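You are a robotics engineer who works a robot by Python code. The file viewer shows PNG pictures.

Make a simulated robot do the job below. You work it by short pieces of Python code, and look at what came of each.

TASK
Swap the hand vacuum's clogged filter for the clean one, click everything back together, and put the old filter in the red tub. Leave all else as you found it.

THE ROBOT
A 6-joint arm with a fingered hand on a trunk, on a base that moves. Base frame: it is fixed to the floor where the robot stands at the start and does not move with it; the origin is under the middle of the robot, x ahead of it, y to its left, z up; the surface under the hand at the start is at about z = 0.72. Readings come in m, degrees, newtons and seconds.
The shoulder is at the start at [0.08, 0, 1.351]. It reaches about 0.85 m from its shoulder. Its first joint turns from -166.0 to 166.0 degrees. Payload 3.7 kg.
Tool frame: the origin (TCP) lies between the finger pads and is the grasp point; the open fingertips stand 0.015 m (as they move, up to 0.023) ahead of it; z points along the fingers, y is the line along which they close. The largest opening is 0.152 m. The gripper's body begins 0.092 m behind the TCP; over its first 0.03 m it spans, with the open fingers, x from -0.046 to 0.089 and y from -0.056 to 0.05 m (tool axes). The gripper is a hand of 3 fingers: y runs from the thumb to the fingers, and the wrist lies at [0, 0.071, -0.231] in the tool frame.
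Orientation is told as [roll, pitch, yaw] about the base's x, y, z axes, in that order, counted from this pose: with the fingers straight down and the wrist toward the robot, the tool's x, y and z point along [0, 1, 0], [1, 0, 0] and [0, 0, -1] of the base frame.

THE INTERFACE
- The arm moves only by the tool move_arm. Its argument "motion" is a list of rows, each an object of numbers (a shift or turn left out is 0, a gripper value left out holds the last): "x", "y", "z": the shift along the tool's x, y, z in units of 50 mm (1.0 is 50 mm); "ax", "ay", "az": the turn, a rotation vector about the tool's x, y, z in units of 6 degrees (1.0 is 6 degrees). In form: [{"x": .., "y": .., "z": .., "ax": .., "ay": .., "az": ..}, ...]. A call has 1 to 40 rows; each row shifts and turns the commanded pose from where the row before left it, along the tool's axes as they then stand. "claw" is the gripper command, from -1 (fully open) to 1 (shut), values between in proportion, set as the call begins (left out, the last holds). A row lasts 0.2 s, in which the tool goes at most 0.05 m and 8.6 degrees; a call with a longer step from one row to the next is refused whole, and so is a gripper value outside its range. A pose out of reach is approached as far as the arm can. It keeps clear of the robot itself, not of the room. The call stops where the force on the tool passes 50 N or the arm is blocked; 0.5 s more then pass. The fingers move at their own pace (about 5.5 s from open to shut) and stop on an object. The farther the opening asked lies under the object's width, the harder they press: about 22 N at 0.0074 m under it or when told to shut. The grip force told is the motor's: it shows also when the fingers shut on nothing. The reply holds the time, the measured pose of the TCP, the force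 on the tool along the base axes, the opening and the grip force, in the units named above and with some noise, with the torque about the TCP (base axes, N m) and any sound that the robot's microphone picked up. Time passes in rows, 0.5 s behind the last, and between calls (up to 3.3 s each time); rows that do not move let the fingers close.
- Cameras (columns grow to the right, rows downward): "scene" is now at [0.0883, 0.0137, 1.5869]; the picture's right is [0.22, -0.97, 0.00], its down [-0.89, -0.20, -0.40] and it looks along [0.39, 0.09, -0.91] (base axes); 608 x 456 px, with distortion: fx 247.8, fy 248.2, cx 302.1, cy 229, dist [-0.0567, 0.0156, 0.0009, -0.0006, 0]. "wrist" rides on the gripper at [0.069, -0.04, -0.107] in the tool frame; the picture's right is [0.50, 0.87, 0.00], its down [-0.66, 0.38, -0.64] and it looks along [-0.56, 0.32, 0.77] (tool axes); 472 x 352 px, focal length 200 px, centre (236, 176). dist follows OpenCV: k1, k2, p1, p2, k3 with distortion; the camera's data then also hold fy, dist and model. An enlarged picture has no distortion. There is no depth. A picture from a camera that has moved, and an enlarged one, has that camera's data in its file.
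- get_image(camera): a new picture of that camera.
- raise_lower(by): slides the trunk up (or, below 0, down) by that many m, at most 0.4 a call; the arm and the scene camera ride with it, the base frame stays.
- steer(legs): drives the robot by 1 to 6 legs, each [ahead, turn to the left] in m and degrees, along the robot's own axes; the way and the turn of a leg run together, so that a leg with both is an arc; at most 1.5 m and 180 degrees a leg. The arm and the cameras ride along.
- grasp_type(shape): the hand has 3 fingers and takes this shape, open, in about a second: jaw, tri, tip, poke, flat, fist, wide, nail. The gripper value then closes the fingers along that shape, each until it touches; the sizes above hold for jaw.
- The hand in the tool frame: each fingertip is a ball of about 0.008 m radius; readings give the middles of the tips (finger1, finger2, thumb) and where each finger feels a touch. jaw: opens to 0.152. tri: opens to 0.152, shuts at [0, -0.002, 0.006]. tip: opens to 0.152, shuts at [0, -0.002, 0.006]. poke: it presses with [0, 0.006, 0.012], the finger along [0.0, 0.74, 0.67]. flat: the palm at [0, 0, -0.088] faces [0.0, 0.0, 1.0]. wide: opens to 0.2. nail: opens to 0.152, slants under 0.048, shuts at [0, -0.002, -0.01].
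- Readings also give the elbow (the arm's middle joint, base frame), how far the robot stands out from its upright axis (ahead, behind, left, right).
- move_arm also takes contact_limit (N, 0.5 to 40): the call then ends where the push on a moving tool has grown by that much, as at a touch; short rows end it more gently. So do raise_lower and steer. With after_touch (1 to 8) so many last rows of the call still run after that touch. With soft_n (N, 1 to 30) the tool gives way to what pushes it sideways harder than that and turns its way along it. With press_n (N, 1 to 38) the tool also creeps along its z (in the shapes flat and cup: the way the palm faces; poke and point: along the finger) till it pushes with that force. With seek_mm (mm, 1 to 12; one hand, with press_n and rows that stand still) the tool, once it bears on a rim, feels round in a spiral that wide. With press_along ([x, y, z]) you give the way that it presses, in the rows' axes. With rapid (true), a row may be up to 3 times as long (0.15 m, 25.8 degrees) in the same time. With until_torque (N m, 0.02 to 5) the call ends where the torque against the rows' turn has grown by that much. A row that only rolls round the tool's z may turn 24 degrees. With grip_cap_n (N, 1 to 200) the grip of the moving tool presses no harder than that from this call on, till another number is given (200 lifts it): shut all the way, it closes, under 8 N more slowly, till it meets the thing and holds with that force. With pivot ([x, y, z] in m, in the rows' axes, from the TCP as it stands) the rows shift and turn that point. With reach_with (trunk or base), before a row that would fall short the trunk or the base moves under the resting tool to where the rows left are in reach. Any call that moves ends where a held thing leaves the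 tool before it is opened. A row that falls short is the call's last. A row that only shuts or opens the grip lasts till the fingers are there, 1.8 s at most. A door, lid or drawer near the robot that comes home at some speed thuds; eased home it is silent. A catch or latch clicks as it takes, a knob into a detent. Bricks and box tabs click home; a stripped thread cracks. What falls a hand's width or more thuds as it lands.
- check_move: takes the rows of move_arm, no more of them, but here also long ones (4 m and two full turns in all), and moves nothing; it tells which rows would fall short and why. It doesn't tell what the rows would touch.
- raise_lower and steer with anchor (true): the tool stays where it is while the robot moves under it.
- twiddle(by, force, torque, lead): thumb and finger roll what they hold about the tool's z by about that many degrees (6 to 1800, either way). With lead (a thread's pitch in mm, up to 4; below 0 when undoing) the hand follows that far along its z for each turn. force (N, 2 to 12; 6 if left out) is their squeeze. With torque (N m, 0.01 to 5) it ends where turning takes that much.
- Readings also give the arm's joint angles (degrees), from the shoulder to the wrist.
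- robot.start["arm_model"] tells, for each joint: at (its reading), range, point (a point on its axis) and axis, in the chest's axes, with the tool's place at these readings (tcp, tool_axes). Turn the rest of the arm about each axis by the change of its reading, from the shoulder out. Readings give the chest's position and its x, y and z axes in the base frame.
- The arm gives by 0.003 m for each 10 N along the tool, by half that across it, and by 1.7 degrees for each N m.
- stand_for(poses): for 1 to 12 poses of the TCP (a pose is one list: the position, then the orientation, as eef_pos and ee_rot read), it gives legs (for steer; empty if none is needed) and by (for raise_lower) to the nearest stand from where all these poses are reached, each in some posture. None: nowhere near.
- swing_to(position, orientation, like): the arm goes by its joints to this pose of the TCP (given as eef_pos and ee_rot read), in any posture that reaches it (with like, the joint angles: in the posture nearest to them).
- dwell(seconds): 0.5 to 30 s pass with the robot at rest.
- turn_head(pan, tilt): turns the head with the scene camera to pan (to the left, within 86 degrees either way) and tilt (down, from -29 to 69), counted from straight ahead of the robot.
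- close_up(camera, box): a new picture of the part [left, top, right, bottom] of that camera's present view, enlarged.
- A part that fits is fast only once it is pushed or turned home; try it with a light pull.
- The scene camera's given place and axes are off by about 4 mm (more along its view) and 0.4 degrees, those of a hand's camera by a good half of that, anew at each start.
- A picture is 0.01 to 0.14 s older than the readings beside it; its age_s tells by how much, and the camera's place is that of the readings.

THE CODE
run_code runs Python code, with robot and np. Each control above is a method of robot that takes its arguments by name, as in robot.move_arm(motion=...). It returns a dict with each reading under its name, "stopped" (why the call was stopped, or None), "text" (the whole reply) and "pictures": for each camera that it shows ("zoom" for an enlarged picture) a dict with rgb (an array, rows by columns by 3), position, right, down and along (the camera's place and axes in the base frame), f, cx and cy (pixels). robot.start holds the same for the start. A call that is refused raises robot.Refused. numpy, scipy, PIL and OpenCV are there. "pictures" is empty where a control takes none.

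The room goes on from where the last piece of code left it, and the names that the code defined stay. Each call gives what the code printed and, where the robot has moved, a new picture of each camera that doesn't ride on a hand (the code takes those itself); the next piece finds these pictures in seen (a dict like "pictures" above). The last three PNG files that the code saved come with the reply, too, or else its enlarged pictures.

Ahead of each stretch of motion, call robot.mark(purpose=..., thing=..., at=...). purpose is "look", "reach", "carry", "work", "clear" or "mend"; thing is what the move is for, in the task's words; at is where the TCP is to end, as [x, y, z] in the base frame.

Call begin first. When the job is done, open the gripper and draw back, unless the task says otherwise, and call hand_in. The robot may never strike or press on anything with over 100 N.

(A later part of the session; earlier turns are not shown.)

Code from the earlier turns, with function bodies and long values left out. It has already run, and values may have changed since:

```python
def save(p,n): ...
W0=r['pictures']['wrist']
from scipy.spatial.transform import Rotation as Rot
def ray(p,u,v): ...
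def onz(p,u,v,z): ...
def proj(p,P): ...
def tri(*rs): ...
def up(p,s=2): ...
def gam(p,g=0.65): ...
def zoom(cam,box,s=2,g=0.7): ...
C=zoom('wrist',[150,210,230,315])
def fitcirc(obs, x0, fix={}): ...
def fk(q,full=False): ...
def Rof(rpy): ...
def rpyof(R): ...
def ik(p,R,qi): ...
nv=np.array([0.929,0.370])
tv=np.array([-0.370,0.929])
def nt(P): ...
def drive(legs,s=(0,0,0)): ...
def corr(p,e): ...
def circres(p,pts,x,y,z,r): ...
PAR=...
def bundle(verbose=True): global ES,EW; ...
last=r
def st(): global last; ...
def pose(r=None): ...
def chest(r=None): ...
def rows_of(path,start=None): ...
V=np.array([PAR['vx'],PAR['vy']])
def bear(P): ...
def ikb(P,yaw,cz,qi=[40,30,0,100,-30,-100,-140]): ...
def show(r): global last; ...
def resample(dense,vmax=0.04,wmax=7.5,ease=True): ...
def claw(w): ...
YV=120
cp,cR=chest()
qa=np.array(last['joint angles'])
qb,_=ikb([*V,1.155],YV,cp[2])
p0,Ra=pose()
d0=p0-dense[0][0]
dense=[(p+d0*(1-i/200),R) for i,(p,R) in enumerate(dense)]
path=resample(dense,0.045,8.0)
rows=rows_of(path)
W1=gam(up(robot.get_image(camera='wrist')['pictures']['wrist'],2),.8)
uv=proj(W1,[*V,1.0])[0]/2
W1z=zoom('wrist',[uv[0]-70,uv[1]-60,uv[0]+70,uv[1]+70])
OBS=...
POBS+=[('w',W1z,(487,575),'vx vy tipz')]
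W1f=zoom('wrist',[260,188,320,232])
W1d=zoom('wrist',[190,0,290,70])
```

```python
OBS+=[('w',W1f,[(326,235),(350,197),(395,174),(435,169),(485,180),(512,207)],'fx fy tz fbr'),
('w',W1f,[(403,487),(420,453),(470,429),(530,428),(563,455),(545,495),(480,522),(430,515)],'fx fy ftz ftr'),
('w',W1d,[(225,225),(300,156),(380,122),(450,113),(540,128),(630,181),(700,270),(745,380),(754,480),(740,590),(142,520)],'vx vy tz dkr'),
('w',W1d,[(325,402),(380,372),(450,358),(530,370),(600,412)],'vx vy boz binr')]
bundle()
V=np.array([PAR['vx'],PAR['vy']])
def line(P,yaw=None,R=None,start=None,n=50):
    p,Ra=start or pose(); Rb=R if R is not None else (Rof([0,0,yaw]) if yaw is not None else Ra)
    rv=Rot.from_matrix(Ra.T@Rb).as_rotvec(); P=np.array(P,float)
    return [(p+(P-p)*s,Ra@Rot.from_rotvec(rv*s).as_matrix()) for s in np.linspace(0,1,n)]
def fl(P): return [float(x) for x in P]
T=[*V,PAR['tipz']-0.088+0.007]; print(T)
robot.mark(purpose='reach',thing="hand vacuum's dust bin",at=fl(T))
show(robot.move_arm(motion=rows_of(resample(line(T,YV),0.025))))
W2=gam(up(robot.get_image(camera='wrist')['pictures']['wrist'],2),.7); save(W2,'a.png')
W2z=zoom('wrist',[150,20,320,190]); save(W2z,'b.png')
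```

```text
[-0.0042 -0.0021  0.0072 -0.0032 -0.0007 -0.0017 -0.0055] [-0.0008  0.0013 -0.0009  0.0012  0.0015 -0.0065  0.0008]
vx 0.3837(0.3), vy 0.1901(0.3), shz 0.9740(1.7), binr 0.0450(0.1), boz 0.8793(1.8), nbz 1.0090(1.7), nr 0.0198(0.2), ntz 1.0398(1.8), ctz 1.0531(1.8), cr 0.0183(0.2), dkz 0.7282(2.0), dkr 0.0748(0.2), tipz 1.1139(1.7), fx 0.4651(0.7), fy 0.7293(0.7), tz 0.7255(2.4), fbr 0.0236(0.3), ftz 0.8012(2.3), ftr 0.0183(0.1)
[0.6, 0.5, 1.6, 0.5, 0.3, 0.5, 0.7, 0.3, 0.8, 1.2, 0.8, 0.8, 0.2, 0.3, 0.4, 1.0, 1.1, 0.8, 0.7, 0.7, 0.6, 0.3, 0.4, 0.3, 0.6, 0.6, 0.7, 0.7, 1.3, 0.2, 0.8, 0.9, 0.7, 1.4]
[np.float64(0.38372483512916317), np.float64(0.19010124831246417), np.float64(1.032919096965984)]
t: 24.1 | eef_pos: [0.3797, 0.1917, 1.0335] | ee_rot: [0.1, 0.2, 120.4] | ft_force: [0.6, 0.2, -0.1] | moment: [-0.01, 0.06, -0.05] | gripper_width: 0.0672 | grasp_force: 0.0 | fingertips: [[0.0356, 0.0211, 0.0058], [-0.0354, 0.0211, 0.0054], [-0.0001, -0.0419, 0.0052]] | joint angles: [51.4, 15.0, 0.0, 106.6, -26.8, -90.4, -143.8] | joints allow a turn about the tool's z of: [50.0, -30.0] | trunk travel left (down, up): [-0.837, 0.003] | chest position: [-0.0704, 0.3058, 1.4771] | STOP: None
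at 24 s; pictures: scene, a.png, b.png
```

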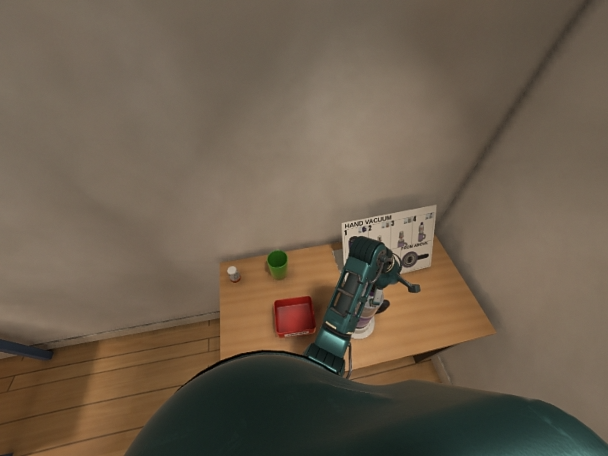

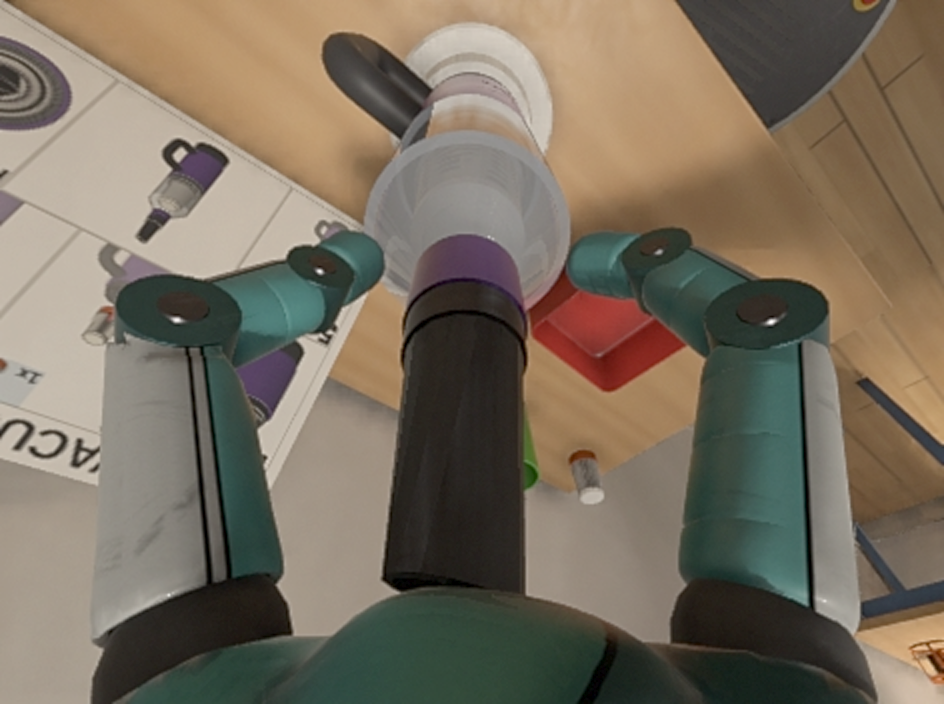

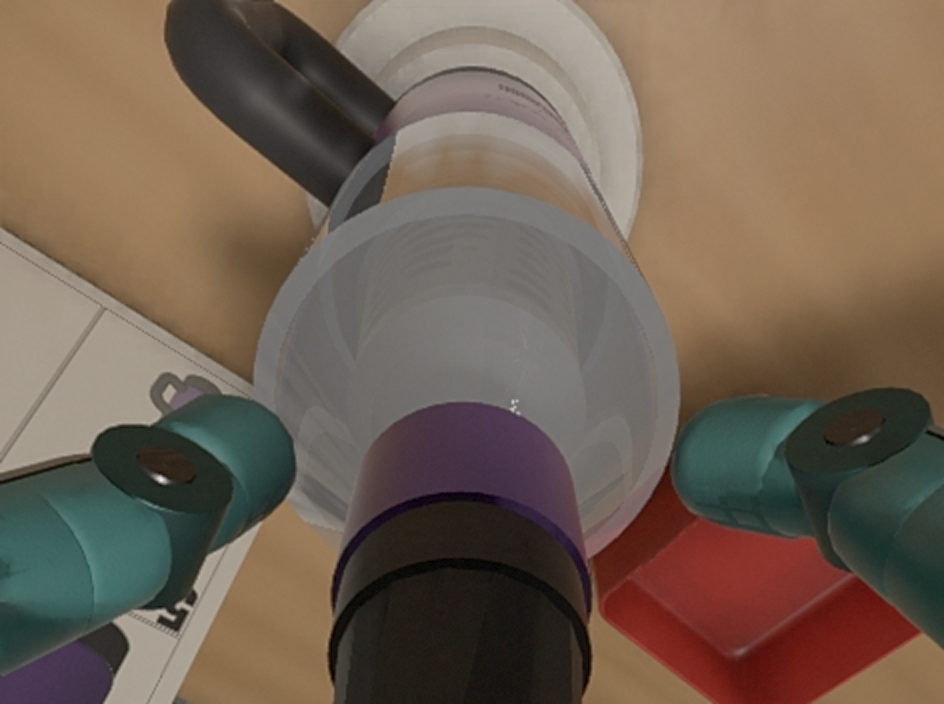

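```python
def camM(p): return np.stack([p['right'],p['down'],p['along']],1)
pS,RS=pose(robot.start); CT=RS.T@(W0['position']-pS); CR=RS.T@camM(W0); print(CT,CR)
def tcp_from(p):
    R=Rot.from_matrix(camM(p)@CR.T).as_matrix(); return p['position']-R@CT,R
def now(): return tcp_from(robot.get_image(camera='wrist')['pictures']['wrist'])
for p in (W1,W1z,W1f,W1d,W2,W2z):
    a,b=tcp_from(p); print(a,rpyof(b))
a,b=now(); print(a,rpyof(b)); a,b=now(); print(a,rpyof(b))
OBS+=[('w',W2z,[(255,380),(275,295),(340,220),(410,192),(470,186),(560,205),(630,265),(672,350),(678,420),(640,505),(600,548)],'vx vy shz binr'),
('w',W2z,[(370,450),(410,413),(465,401),(520,417),(560,457)],'vx vy nbz nr'),
('w',W2z,[(345,550),(390,509),(462,491),(535,512),(580,560)],'vx vy ntz nr'),
('w',W2z,[(340,625),(390,577),(460,558),(530,578),(578,628)],'vx vy ctz cr'),
('w',W2z,[(398,131),(435,116),(472,111),(520,118),(560,140)],'vx vy boz binr')]
bundle()
```

```text
[ 0.0701 -0.0401 -0.1051] [[ 0.5003 -0.6624 -0.5577]
 [ 0.8659  0.3824  0.3225]
 [-0.0004 -0.6442  0.7649]]
[0.3854 0.1875 1.1563] [ -0.0831  -0.1756 119.8149]
[0.3854 0.1875 1.1563] [ -0.0831  -0.1756 119.8149]
[0.3854 0.1875 1.1563] [ -0.0831  -0.1756 119.8149]
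[0.3854 0.1875 1.1563] [ -0.0831  -0.1756 119.8149]
[0.3833 0.195  1.0338] [  0.2279   0.1501 120.3656]
[0.3833 0.195  1.0338] [  0.2279   0.1501 120.3656]
[0.3833 0.195  1.0338] [  0.2279   0.1501 120.3656]
[0.3833 0.195  1.0338] [  0.2279   0.1501 120.3656]
[-0.0045 -0.0021  0.0074 -0.003  -0.0003 -0.0018 -0.0057] [-0.0009  0.0007 -0.0012 -0.0001  0.002  -0.0067  0.0017]
vx 0.3837(0.3), vy 0.1902(0.3), shz 0.9740(1.7), binr 0.0450(0.1), boz 0.8794(1.8), nbz 1.0091(1.7), nr 0.0198(0.1), ntz 1.0396(1.7), ctz 1.0534(1.7), cr 0.0180(0.2), dkz 0.7285(2.0), dkr 0.0746(0.2), tipz 1.1136(1.7), fx 0.4648(0.6), fy 0.7289(0.6), tz 0.7264(2.2), fbr 0.0236(0.3), ftz 0.8021(2.2), ftr 0.0183(0.1)
[0.6, 0.4, 1.6, 0.5, 0.3, 0.5, 0.8, 0.7, 0.9, 1.1, 0.9, 0.8, 0.2, 0.2, 0.7, 1.0, 1.1, 0.8, 0.7, 1.0, 0.6, 0.5, 0.8, 0.3, 0.7, 0.6, 0.7, 0.7, 0.7, 0.6, 0.4, 1.1, 0.7, 1.1, 0.5, 0.2, 0.9, 0.7, 1.6]
at 24 s; pictures: none, as the robot has not moved
```

```python
g=robot.get_image(camera='wrist'); print(g['text'],g['taken'],last['pictures'].keys())
show(robot.dwell(seconds=0.5)); a,b=now(); print(a,rpyof(b))
```

```text
taken  dict_keys([])
t: 24.6 | eef_pos: [0.3798, 0.1915, 1.0337] | ee_rot: [0.1, 0.2, 120.4] | ft_force: [0.2, 0.1, -0.5] | mean force: [-0.03, 0.06, 0.21] | moment: [0.0, -0.02, 0.0] | gripper_width: 0.0672 | grasp_force: 0.0 | fingertips: [[0.0356, 0.0211, 0.0058], [-0.0354, 0.0211, 0.0054], [-0.0001, -0.0419, 0.0052]] | joint angles: [51.4, 15.0, 0.0, 106.6, -26.8, -90.4, -143.9] | trunk travel left (down, up): [-0.837, 0.003] | chest position: [-0.0703, 0.3057, 1.4771] | STOP: None
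[0.3835 0.1948 1.034 ] [  0.1943   0.1775 120.3621]
at 25 s; pictures: scene
```

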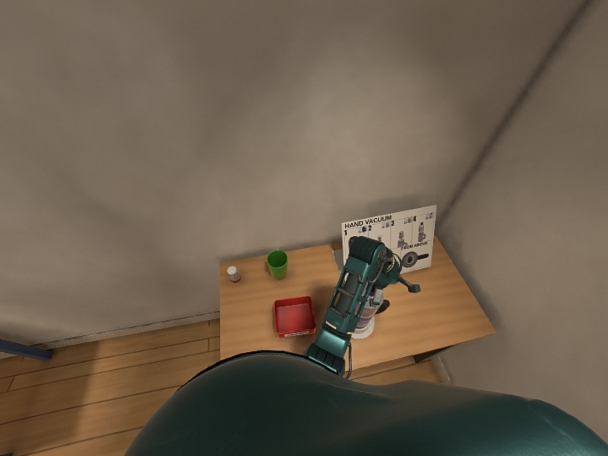

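```python
cp,cR=chest()
for q in ([52.5, 27.7, 0.0, 117.4, -28.2, -111.2, -154.9],last['joint angles']):
    p,R=fk(np.array(q)); print(cp+cR@p,rpyof(cR@R))
print(last['eef_pos'],last['ee_rot'])
Wc=dict(W2); 
for name,ct in (('start',CT),('nominal',np.array([.069,-.04,-.107]))):
    Wc['position']=ct; Wc['right'],Wc['down'],Wc['along']=CR.T
    print(name,proj(Wc,np.array(last['fingertips'])).ravel(),proj(corr(Wc,EW),np.array(last['fingertips'])).ravel())
Fa=zoom('wrist',[140,95,220,160]);Fb=zoom('wrist',[260,95,340,160]);save(Fa,'a.png');save(Fb,'b.png')
print(W1['position'],W2['position'],W0['position'])
```

```text
[0.3827 0.1855 1.1551] [ -0.1198  -0.0648 119.8005]
[0.3798 0.1923 1.0334] [  0.2704   0.1834 120.3859]
[0.3798, 0.1915, 1.0337] [0.1, 0.2, 120.4]
start [587.5744 271.2893 472.9093 406.5977 353.2522 270.5318] [589.155  270.3596 473.9027 404.4577 356.7514 267.9456]
nominal [588.3118 265.4379 474.0349 401.4823 355.524  264.6443] [589.9134 264.5735 475.0452 399.3895 359.0204 262.1281]
[0.3445 0.1175 1.2612] [0.3433 0.1254 1.1393] [0.2694 0.5847 1.1391]
at 25 s; pictures: a.png, b.png
```

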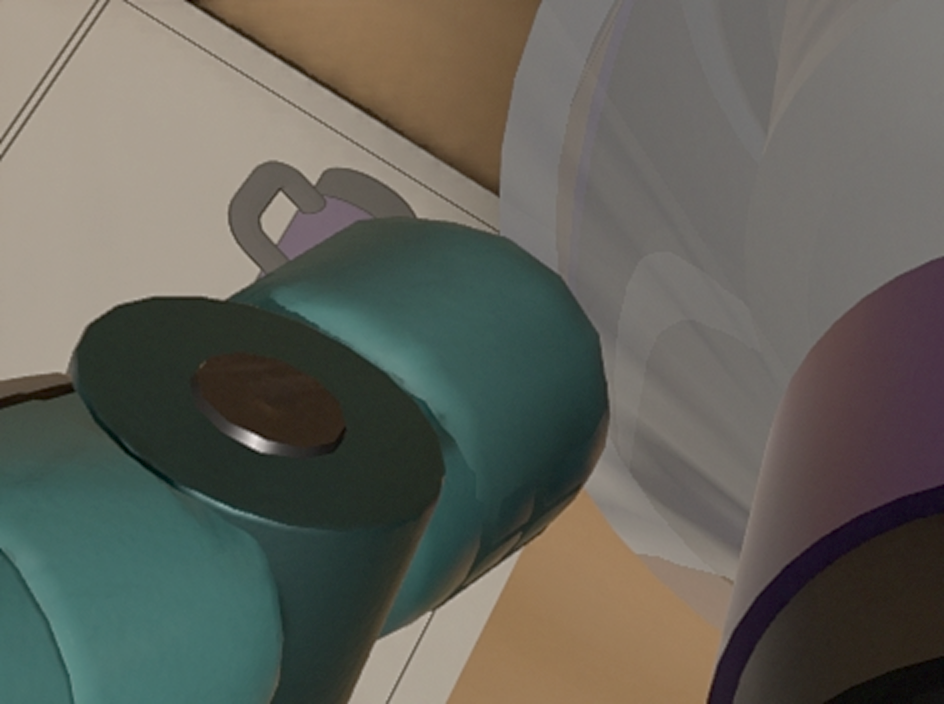

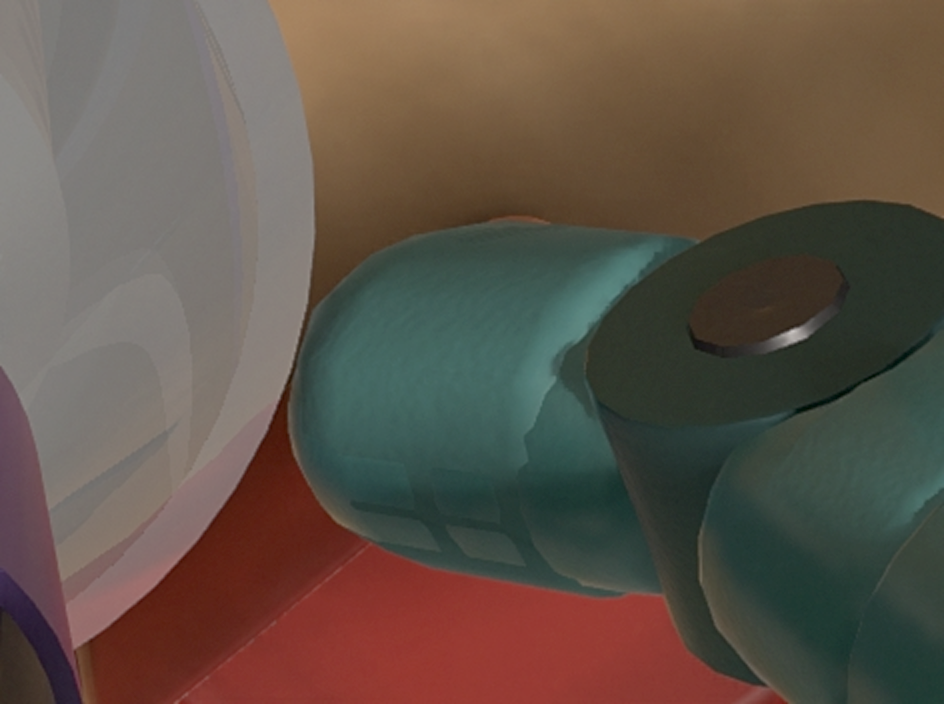

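```python
CT=np.array([.0695,-.040,-.106])
def rep():
    a,b=now(); print('cam-tcp',a,np.round(rpyof(b),2),'off axis',np.round(1000*(a[:2]-V),1)); return a,b
V=np.array([PAR['vx'],PAR['vy']])
s=rep()
T=[*V,1.0335]
show(robot.move_arm(motion=rows_of(resample(line(T,YV,start=s),0.003,ease=False),start=s),claw=claw(0.05)))
s=rep()
W3z=zoom('wrist',[150,20,320,190]); save(W3z,'b.png')
```

```text
cam-tcp [0.383  0.1944 1.0331] [  0.19   0.18 120.36] off axis [-0.7  4.2]
t: 25.4 | eef_pos: [0.3818, 0.1888, 1.0328] | ee_rot: [0.0, -0.4, 119.8] | ft_force: [0.1, 0.1, -1.1] | moment: [-0.04, -0.01, 0.01] | gripper_width: 0.0506 | grasp_force: 6.8 | fingertips: [[0.0277, 0.0158, 0.0048], [-0.0278, 0.0165, 0.0052], [-0.0003, -0.0327, 0.0065]] | joint angles: [52.2, 15.5, 0.0, 106.0, -26.3, -90.5, -143.8] | joints allow a turn about the tool's z of: [50.0, -30.0] | trunk travel left (down, up): [-0.837, 0.003] | chest position: [-0.0684, 0.3068, 1.4773] | STOP: None
cam-tcp [0.3831 0.1895 1.0344] [ -0.01  -0.23 119.79] off axis [-0.6 -0.7]
at 25 s; pictures: scene, b.png
```

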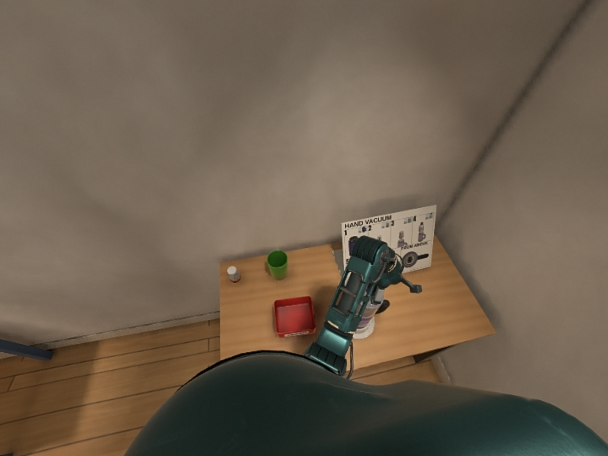

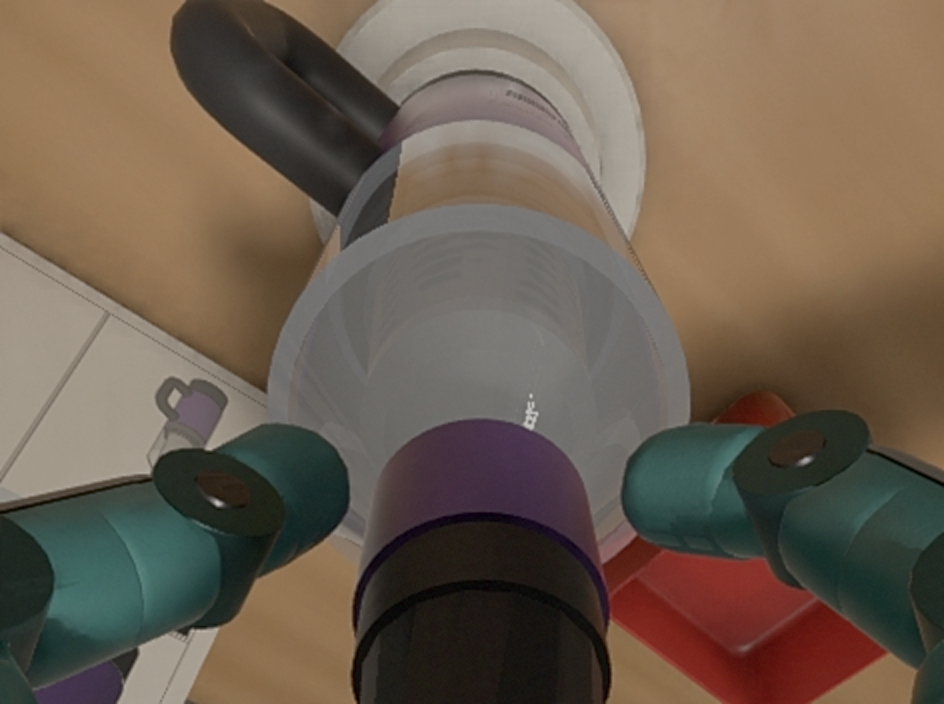

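```python
show(robot.move_arm(motion=[{}],claw=1))
s=rep(); G_bin=s; G_bin_r=last
W4z=zoom('wrist',[150,20,320,190]); save(W4z,'b.png')
```

```text
t: 26.6 | eef_pos: [0.3821, 0.1888, 1.0323] | ee_rot: [0.1, -0.4, 119.8] | ft_force: [0.7, 0.7, 0.0] | mean force: [0.4, -0.09, 0.29] | moment: [-0.03, 0.01, -0.05] | gripper_width: 0.0357 | grasp_force: 15.5 | fingertips: [[0.0217, 0.0129, 0.0067], [-0.0225, 0.0115, 0.0059], [0.0008, -0.0238, 0.0057]] | touch: [[0.0161, 0.0098, 0.0062], [-0.0178, 0.0112, 0.0059], [0.0008, -0.0199, 0.0055]] | joint angles: [52.1, 15.5, 0.0, 105.9, -26.3, -90.4, -143.8] | joints allow a turn about the tool's z of: [50.0, -30.0] | trunk travel left (down, up): [-0.837, 0.003] | chest position: [-0.0679, 0.3067, 1.4772] | STOP: None
cam-tcp [0.3834 0.1895 1.0339] [  0.05  -0.2  119.78] off axis [-0.4 -0.7]
at 27 s; pictures: scene, b.png
```

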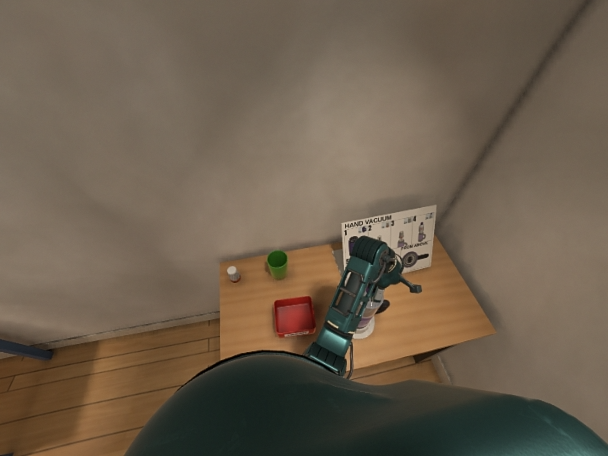

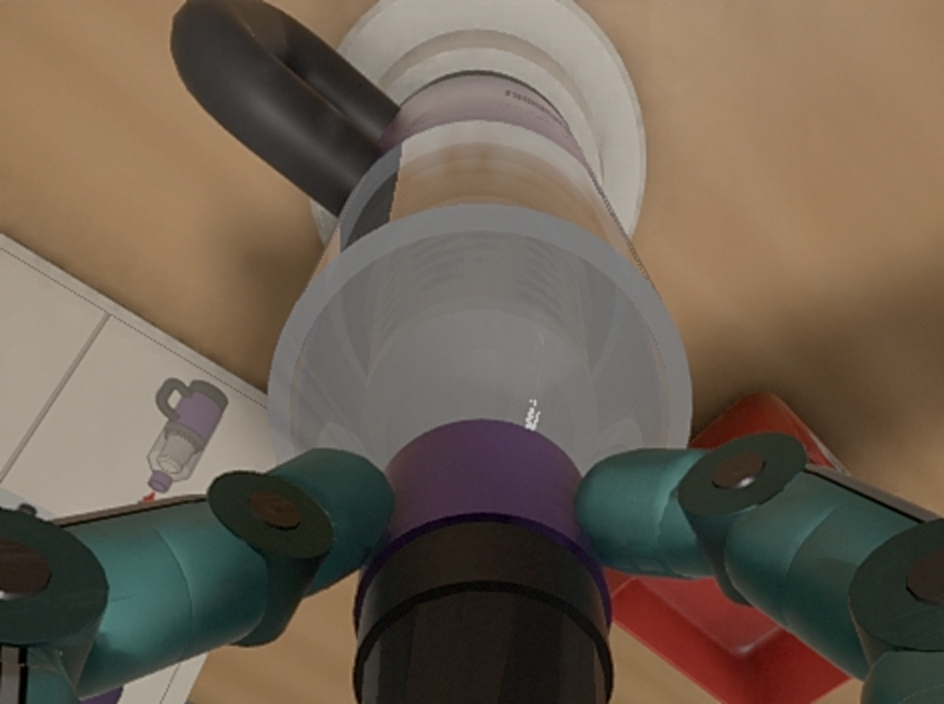

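```python
def vrows(d,n,R=None):
    R=R if R is not None else now()[1]
    v=R.T@np.array(d,float)/n/0.05
    return [dict(x=float(v[0]),y=float(v[1]),z=float(v[2])) for _ in range(n)]
robot.mark(purpose='work',thing="hand vacuum's dust bin",at=fl([*V,1.054]))
show(robot.move_arm(motion=vrows([0,0,0.02],8),contact_limit=30))
s=rep()
save(zoom('wrist',[150,20,320,190]),'b.png'); save(zoom('scene',[340,280,410,345]),'a.png')
```

```text
t: 28.5 | eef_pos: [0.3825, 0.1862, 1.0519] | ee_rot: [0.1, -0.4, 119.8] | ft_force: [0.2, 0.1, -1.7] | moment: [0.03, -0.02, 0.06] | gripper_width: 0.0357 | grasp_force: 22.1 | fingertips: [[0.022, 0.0122, 0.0047], [-0.0206, 0.0118, 0.0051], [0.0008, -0.0238, 0.0057]] | touch: [[0.0181, 0.0089, 0.0042], [-0.0171, 0.0111, 0.0051], [0.0001, -0.0198, 0.0063]] | joint angles: [52.2, 17.1, 0.0, 108.2, -26.3, -93.9, -145.6] | joints allow a turn about the tool's z of: [40.0, -20.0] | trunk travel left (down, up): [-0.837, 0.003] | chest position: [-0.0681, 0.3067, 1.4773] | heard: pop | STOP: None
cam-tcp [0.3836 0.1879 1.0525] [  0.18  -0.28 119.83] off axis [-0.2 -2.3]
at 29 s; pictures: scene, b.png, a.png
```

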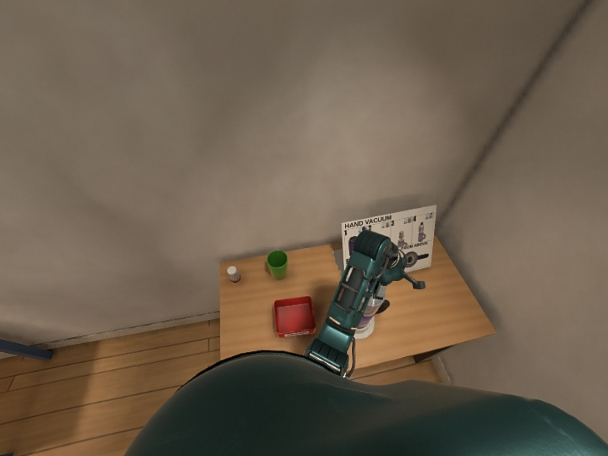

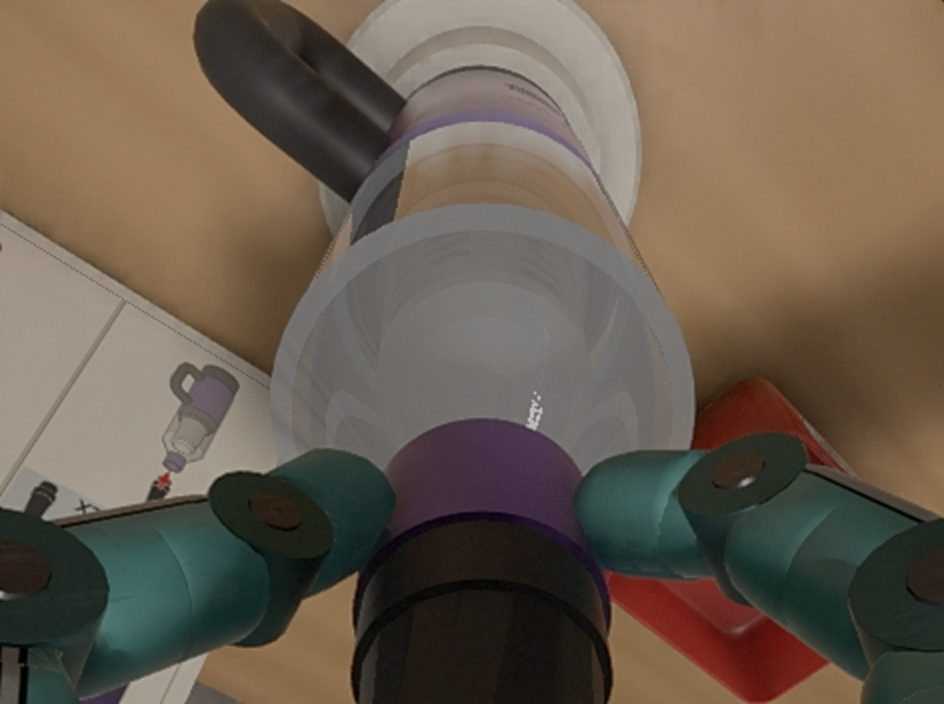

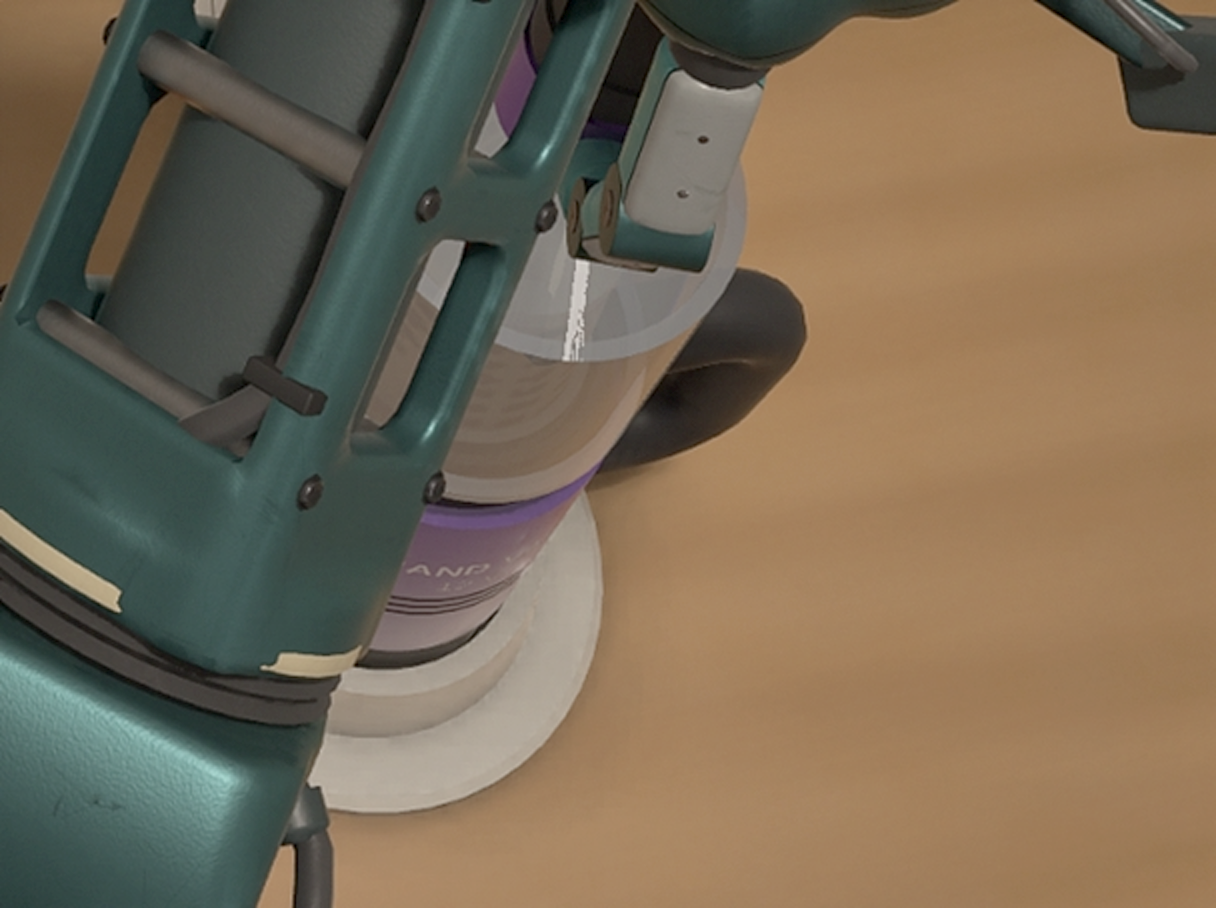

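```python
print('mesh top',fitcirc([(corr(C,EW),[(346,440),(380,416),(430,411),(480,428),(505,458)])],[*V,.975,.023],{0:V[0],1:V[1]}))
def fromnt(n,t): return n*nv+t*tv
def curve(pts,yaws,start=None,rad=0.04):
    # polyline with rounded corners; yaw per waypoint
    p0,Ra=start or now()
    P=[p0]+[np.array(p,float) for p in pts]; Rs=[Ra]+[Rof([0,0,y]) if np.isscalar(y) else y for y in yaws]
    X=[np.r_[p,Rot.from_matrix(Ra.T@R).as_rotvec()] for p,R in zip(P,Rs)]
    rads=rad if not np.isscalar(rad) else [rad]*(len(X)-2)
    out=[X[0]]
    for i in range(1,len(X)-1):
        l1=np.linalg.norm(P[i]-P[i-1]);l2=np.linalg.norm(P[i+1]-P[i]); r=rads[i-1]; r1,r2=(r,r) if np.isscalar(r) else r
        a=X[i]+(X[i-1]-X[i])*min(r1/l1,.5 if i>1 else 1); b=X[i]+(X[i+1]-X[i])*min(r2/l2,.5 if i<len(X)-2 else 1)
        o=out[-1]; out+=[o+(a-o)*s for s in np.linspace(0,1,30)[1:]]
        out+=[(1-s)**2*a+2*s*(1-s)*X[i]+s*s*b for s in np.linspace(0,1,30)[1:]]
    o=out[-1]; out+=[o+(X[-1]-o)*s for s in np.linspace(0,1,30)[1:]]
    return [(x[:3],Ra@Rot.from_rotvec(x[3:]).as_matrix()) for x in out]
def go(pts,yaws,v=0.03,rad=0.04,dry=False,**kw):
    s=now(); rows=rows_of(resample(curve(pts,yaws,s,rad),v),start=s)
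    c=robot.check_move(motion=rows)['text']
    if dry or not c.startswith('every row'): print(len(rows),c); return None
    r=show(robot.move_arm(motion=rows,**kw)); rep(); return r
PB=fromnt(0.625,0.155); YB=142; print(PB,bear(PB))
robot.mark(purpose='carry',thing="hand vacuum's dust bin",at=fl([*PB,0.88]))
r=go([[*V,1.162],[*PB,1.15],[*PB,0.985]],[YV,YB,YB],v=0.025,rad=[(0.02,0.04),0.07])
if r and not r['stopped']:
    show(robot.raise_lower(by=-0.085)); rep()
save(gam(up(robot.get_image(camera='wrist')['pictures']['wrist'],2),.7),'a.png')
A3=zoom('scene',[330,262,410,335]); save(A3,'b.png')
```

```text
mesh top (array([0.3837, 0.1902, 0.9706, 0.023 ]), array([-8.5, -1.8, -1.3,  5.8,  8.8]))
[0.5233 0.3752] (np.float64(2.344892288552598), np.float64(0.5296144756348716))
t: 33.2 | eef_pos: [0.521, 0.3738, 0.9857] | ee_rot: [-0.3, 0.2, 142.1] | ft_force: [0.0, -0.9, -0.8] | moment: [-0.02, 0.01, 0.0] | gripper_width: 0.0359 | grasp_force: 22.1 | fingertips: [[0.022, 0.0122, 0.0047], [-0.0206, 0.0118, 0.0051], [0.0008, -0.0238, 0.0057]] | touch: [[0.018, 0.0085, 0.0052], [-0.0172, 0.0094, 0.005], [-0.0002, -0.0204, 0.006]] | joint angles: [27.9, 31.5, 0.0, 68.6, -29.0, -71.8, -132.0] | joints allow a turn about the tool's z of: [60.0, -30.0] | trunk travel left (down, up): [-0.837, 0.003] | chest position: [-0.0681, 0.307, 1.4773] | STOP: None
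cam-tcp [0.5224 0.3748 0.9857] [ -0.28   0.37 142.03] off axis [138.6 184.6]
t: 34.8 | eef_pos: [0.5206, 0.3742, 0.9011] | ee_rot: [-0.3, 0.3, 142.1] | ft_force: [-0.1, -0.3, -1.8] | moment: [0.0, 0.0, -0.04] | gripper_width: 0.0359 | grasp_force: 22.2 | fingertips: [[0.022, 0.0122, 0.0047], [-0.0206, 0.0118, 0.0051], [0.0008, -0.0238, 0.0057]] | touch: [[0.0172, 0.0095, 0.0048], [-0.0176, 0.0103, 0.0052], [0.0002, -0.0212, 0.0062]] | joint angles: [27.8, 31.6, 0.0, 68.7, -29.0, -72.0, -132.0] | trunk travel left (down, up): [-0.752, 0.088] | chest position: [-0.069, 0.3062, 1.3912] | STOP: None
cam-tcp [0.5228 0.3757 0.9014] [ -0.32   0.21 142.14] off axis [139.1 185.5]
at 35 s; pictures: scene, a.png, b.png
```

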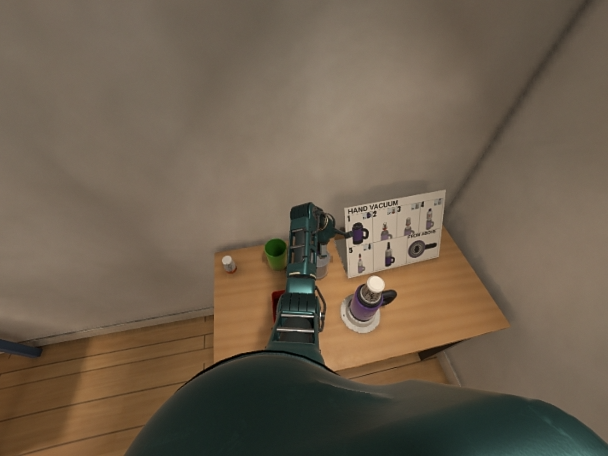

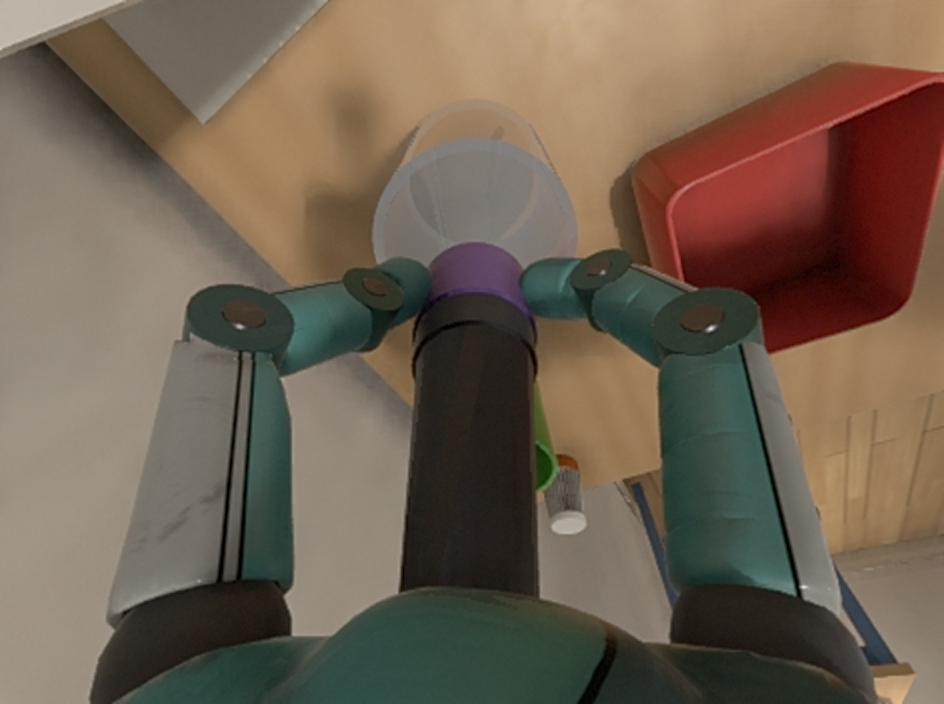

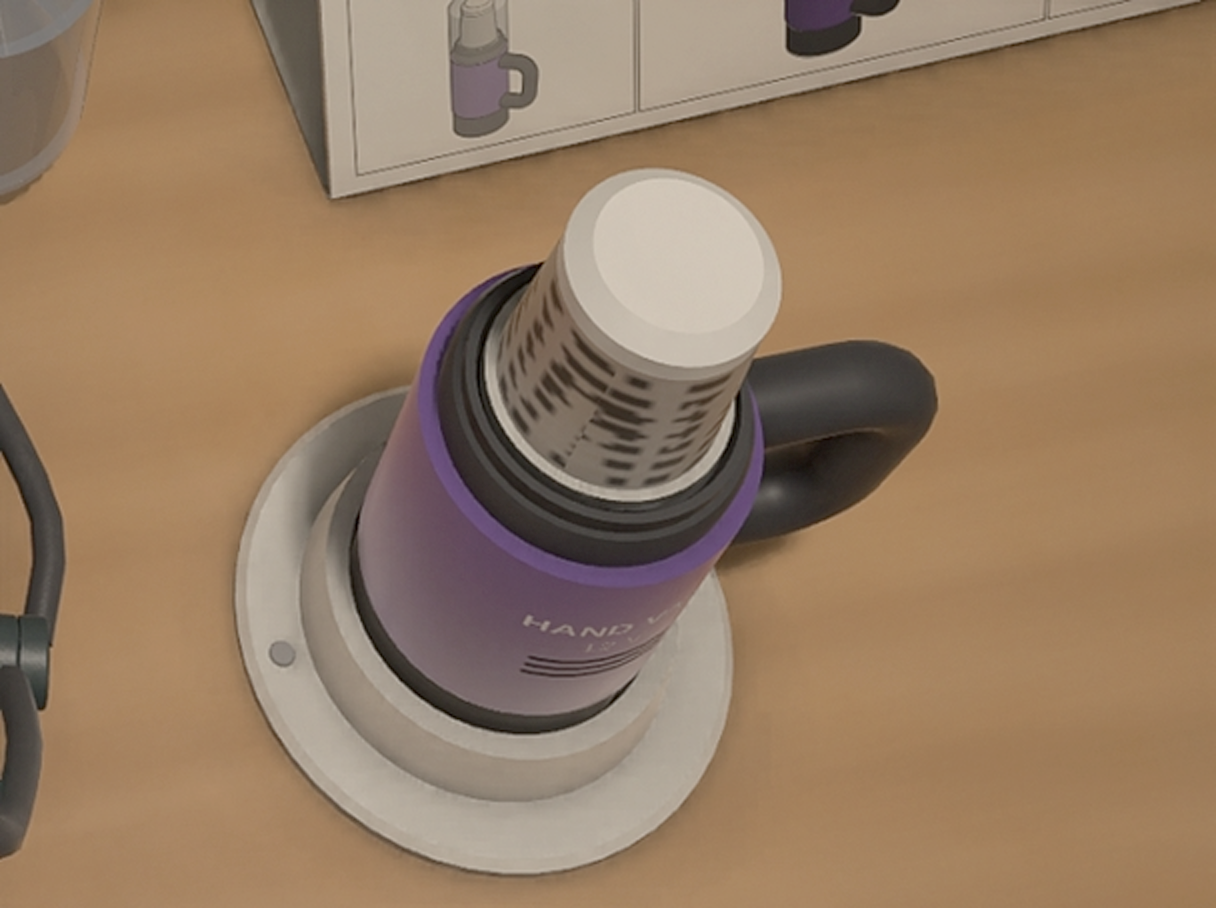

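```python
rows=vrows([0,0,-0.015],3)+vrows([0,0,-0.016],8)
show(robot.move_arm(motion=rows,contact_limit=3)); P_bin=rep()
A3c=corr(A3,ES); FX={0:V[0],1:V[1]}
for n,pts,z,r in [('top',[(593,240),(615,195),(665,177),(730,200),(764,265),(740,315),(690,333),(620,305)],.975,.02),
 ('cap',[(563,245),(590,190),(655,168),(740,195),(781,275),(755,340),(680,367),(600,330)],.97,.026),
 ('flange',[(485,360),(505,432),(560,486),(630,503),(700,478),(735,420)],.9,.032),
 ('collar',[(450,370),(480,455),(545,520),(620,540),(700,517),(750,450)],.895,.04),
 ('purple',[(419,390),(445,480),(520,555),(620,587),(700,567),(760,480)],.88,.045)]:
    print(n,fitcirc([(A3c,pts)],[*V,z,r],FX))
```

```text
t: 37.5 | eef_pos: [0.5224, 0.3751, 0.874] | ee_rot: [-0.3, 0.2, 142.1] | ft_force: [-1.0, -1.0, -1.3] | moment: [0.02, 0.03, 0.02] | gripper_width: 0.0357 | grasp_force: 21.9 | fingertips: [[0.022, 0.0122, 0.0047], [-0.0206, 0.0118, 0.0051], [0.0008, -0.0238, 0.0057]] | touch: [[0.0173, 0.0094, 0.0051], [-0.0179, 0.0095, 0.0052], [-0.0002, -0.0201, 0.0064]] | joint angles: [27.8, 31.9, 0.0, 62.5, -30.1, -66.8, -128.8] | joints allow a turn about the tool's z of: [50.0, -30.0] | trunk travel left (down, up): [-0.752, 0.088] | chest position: [-0.0685, 0.3061, 1.3912] | stopped in row 11: the force on the tool changed by as much as was asked; the commanded pose now lies on the row's line, as far along as the tool got | STOP: stopped in row 11: the force on the tool changed by as much as was asked; the commanded pose now lies on the row's line, as far along as the tool got
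cam-tcp [0.5222 0.3753 0.8746] [ -0.16   0.3  142.04] off axis [138.5 185.1]
top (array([0.3837, 0.1902, 0.9797, 0.0201]), array([ 0.3,  1.6, -0.2, -2. , -0.2,  2.6, -0.3, -2.6]))
cap (array([0.3837, 0.1902, 0.9739, 0.0258]), array([-0.3,  1.2,  1.3, -4. ,  0.5,  3.5, -1.5, -1.7]))
flange (array([0.3837, 0.1902, 0.9048, 0.0321]), array([ 2.3,  1. , -2. , -0.7,  0.7, -1.4]))
collar (array([0.3837, 0.1902, 0.8969, 0.0386]), array([-1.6,  2.8, -2. , -0.9,  2. , -0.4]))
purple (array([0.3837, 0.1902, 0.8831, 0.0452]), array([ 1.7,  2.6,  1.5, -2.8, -3.3,  0.9]))
at 38 s; pictures: scene
```

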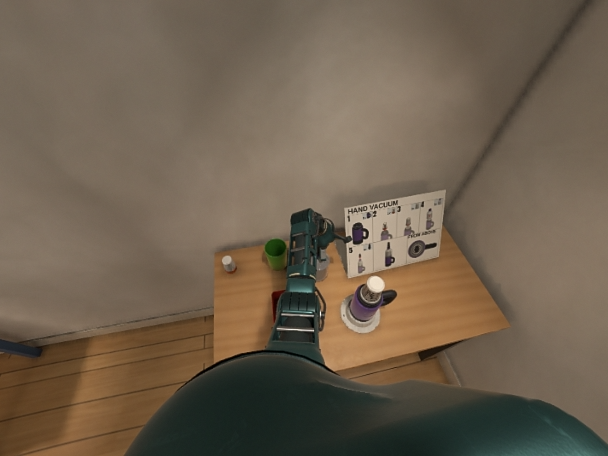

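```python
save(zoom('scene',[300,245,350,290]),'a.png'); W5z=zoom('wrist',[150,20,320,190]); save(W5z,'b.png')
W5f=zoom('wrist',[255,220,315,275]); save(W5f,'c.png')
W5=robot.get_image(camera='wrist')['pictures']['wrist']
```

```text
at 38 s; pictures: a.png, b.png, c.png
```

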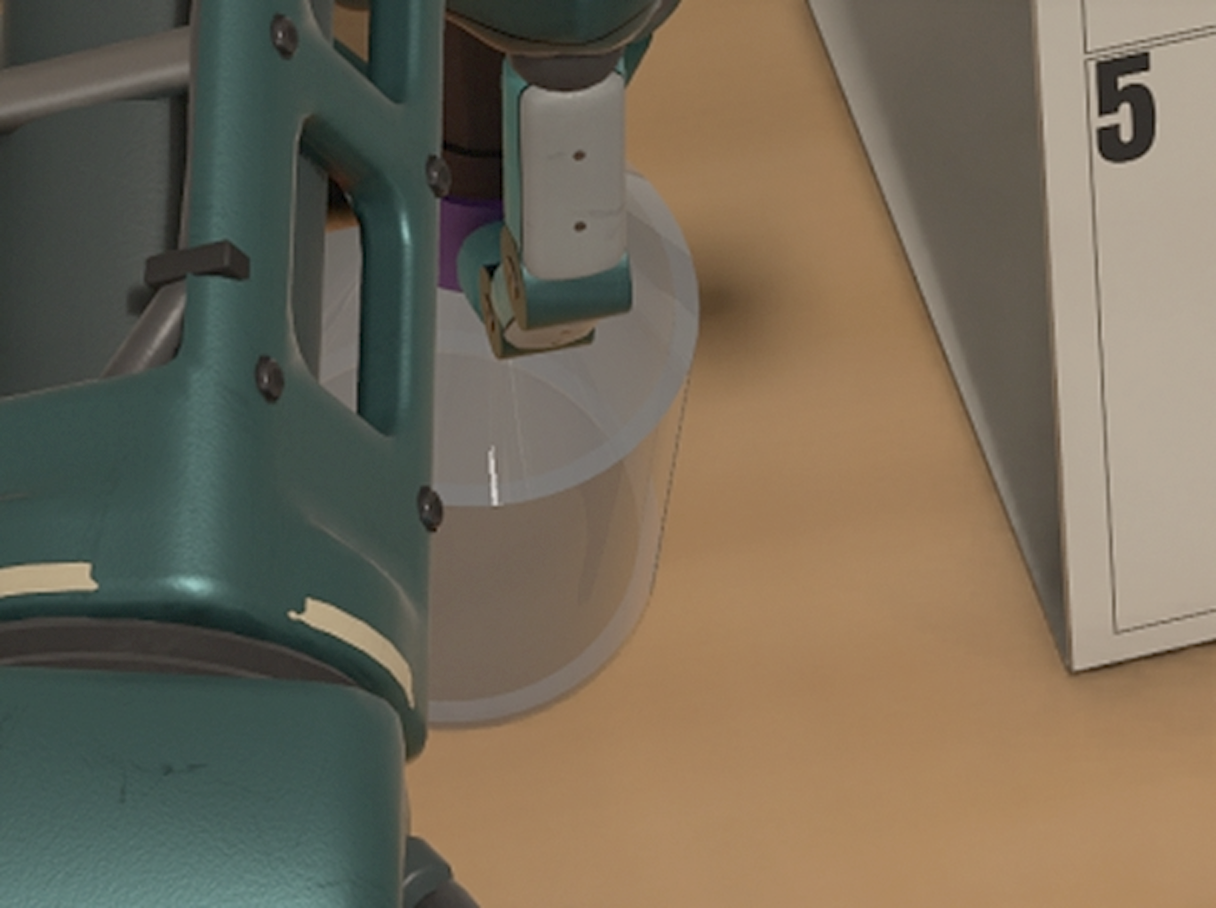

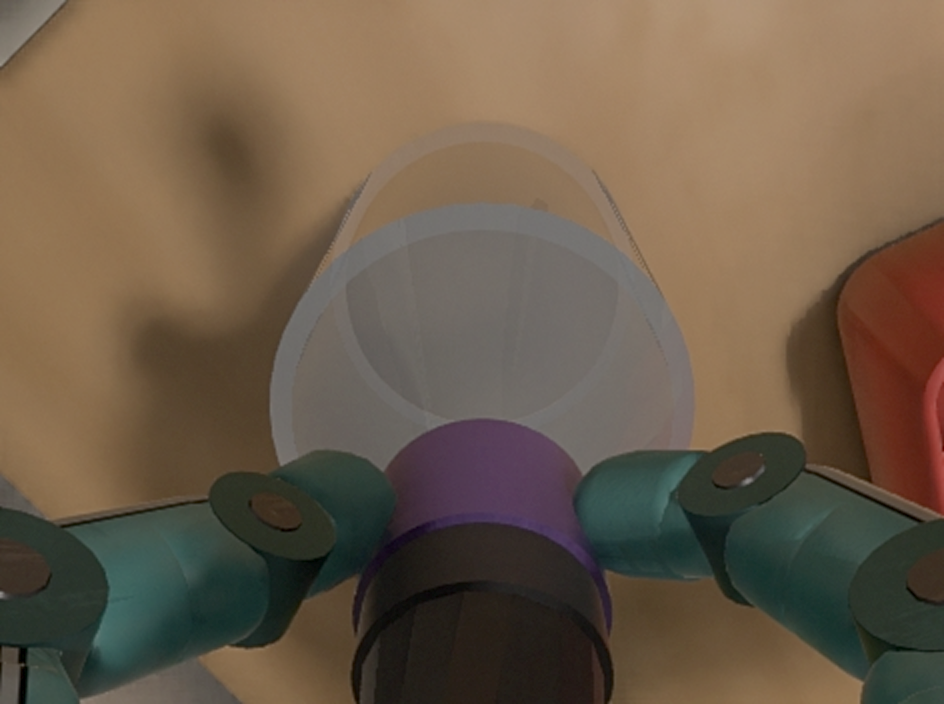

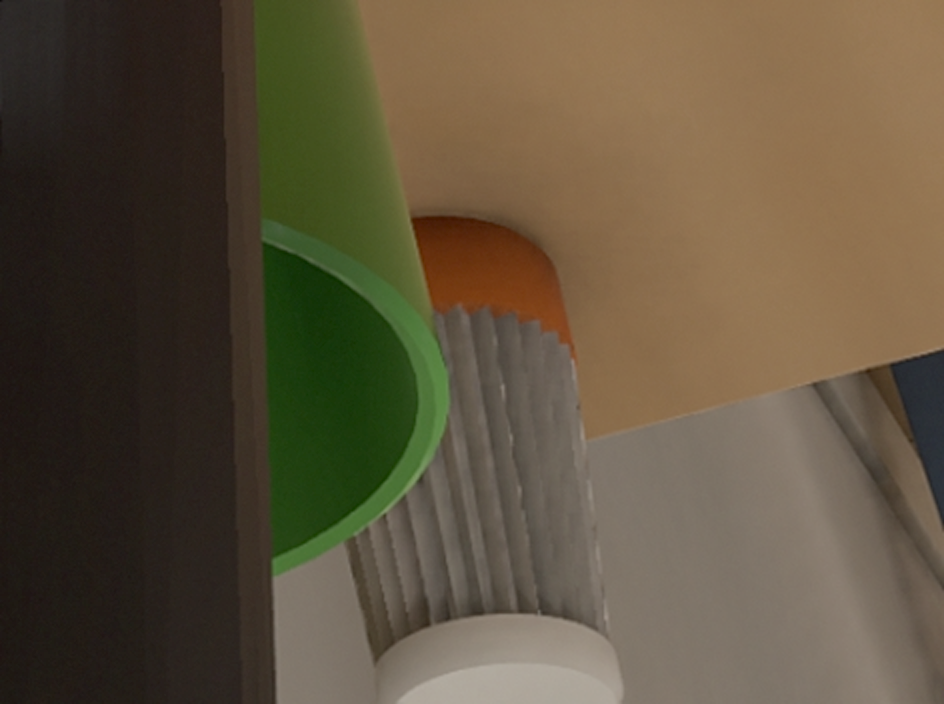

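```python
robot.mark(purpose='clear',thing="hand vacuum's dust bin",at=fl([*PB,1.0]))
show(robot.move_arm(motion=[{}],claw=claw(0.076)))
W6z=zoom('wrist',[150,20,320,190]); save(W6z,'a.png')
robot.mark(purpose='reach',thing="filter's mesh cover",at=fl([*V,0.955]))
p=now()[0]
go([[*p[:2],1.04],[*V,1.04],[*V,0.995]],[YB,YV,YV],v=0.03,rad=[0.055,(0.05,0.025)])
W7z=zoom('wrist',[160,30,310,170]); save(W7z,'b.png')
```

```text
t: 39.0 | eef_pos: [0.5213, 0.374, 0.8754] | ee_rot: [-0.3, 0.3, 142.1] | ft_force: [0.3, -0.2, 0.2] | mean force: [0.02, 0.38, -0.1] | moment: [-0.05, 0.02, 0.02] | gripper_width: 0.0754 | grasp_force: 0.0 | fingertips: [[0.0398, 0.0234, 0.0057], [-0.0395, 0.0231, 0.0066], [-0.0003, -0.0458, 0.0062]] | joint angles: [28.0, 31.8, 0.0, 62.6, -30.0, -66.7, -128.9] | joints allow a turn about the tool's z of: [50.0, -30.0] | trunk travel left (down, up): [-0.752, 0.088] | chest position: [-0.0691, 0.3062, 1.3913] | STOP: None
t: 42.6 | eef_pos: [0.3804, 0.1891, 0.9942] | ee_rot: [0.3, -0.1, 120.1] | ft_force: [0.3, -0.3, -0.2] | moment: [-0.04, 0.0, 0.0] | gripper_width: 0.0754 | grasp_force: 0.0 | fingertips: [[0.0398, 0.0234, 0.0057], [-0.0395, 0.0231, 0.0066], [-0.0003, -0.0458, 0.0062]] | joint angles: [51.8, 19.2, 0.0, 111.9, -26.9, -99.1, -148.4] | joints allow a turn about the tool's z of: [40.0, -20.0] | trunk travel left (down, up): [-0.752, 0.088] | chest position: [-0.069, 0.3061, 1.3913] | STOP: None
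cam-tcp [0.3819 0.1909 0.9941] [  0.39   0.02 120.12] off axis [-1.8  0.7]
at 43 s; pictures: scene, a.png, b.png
```

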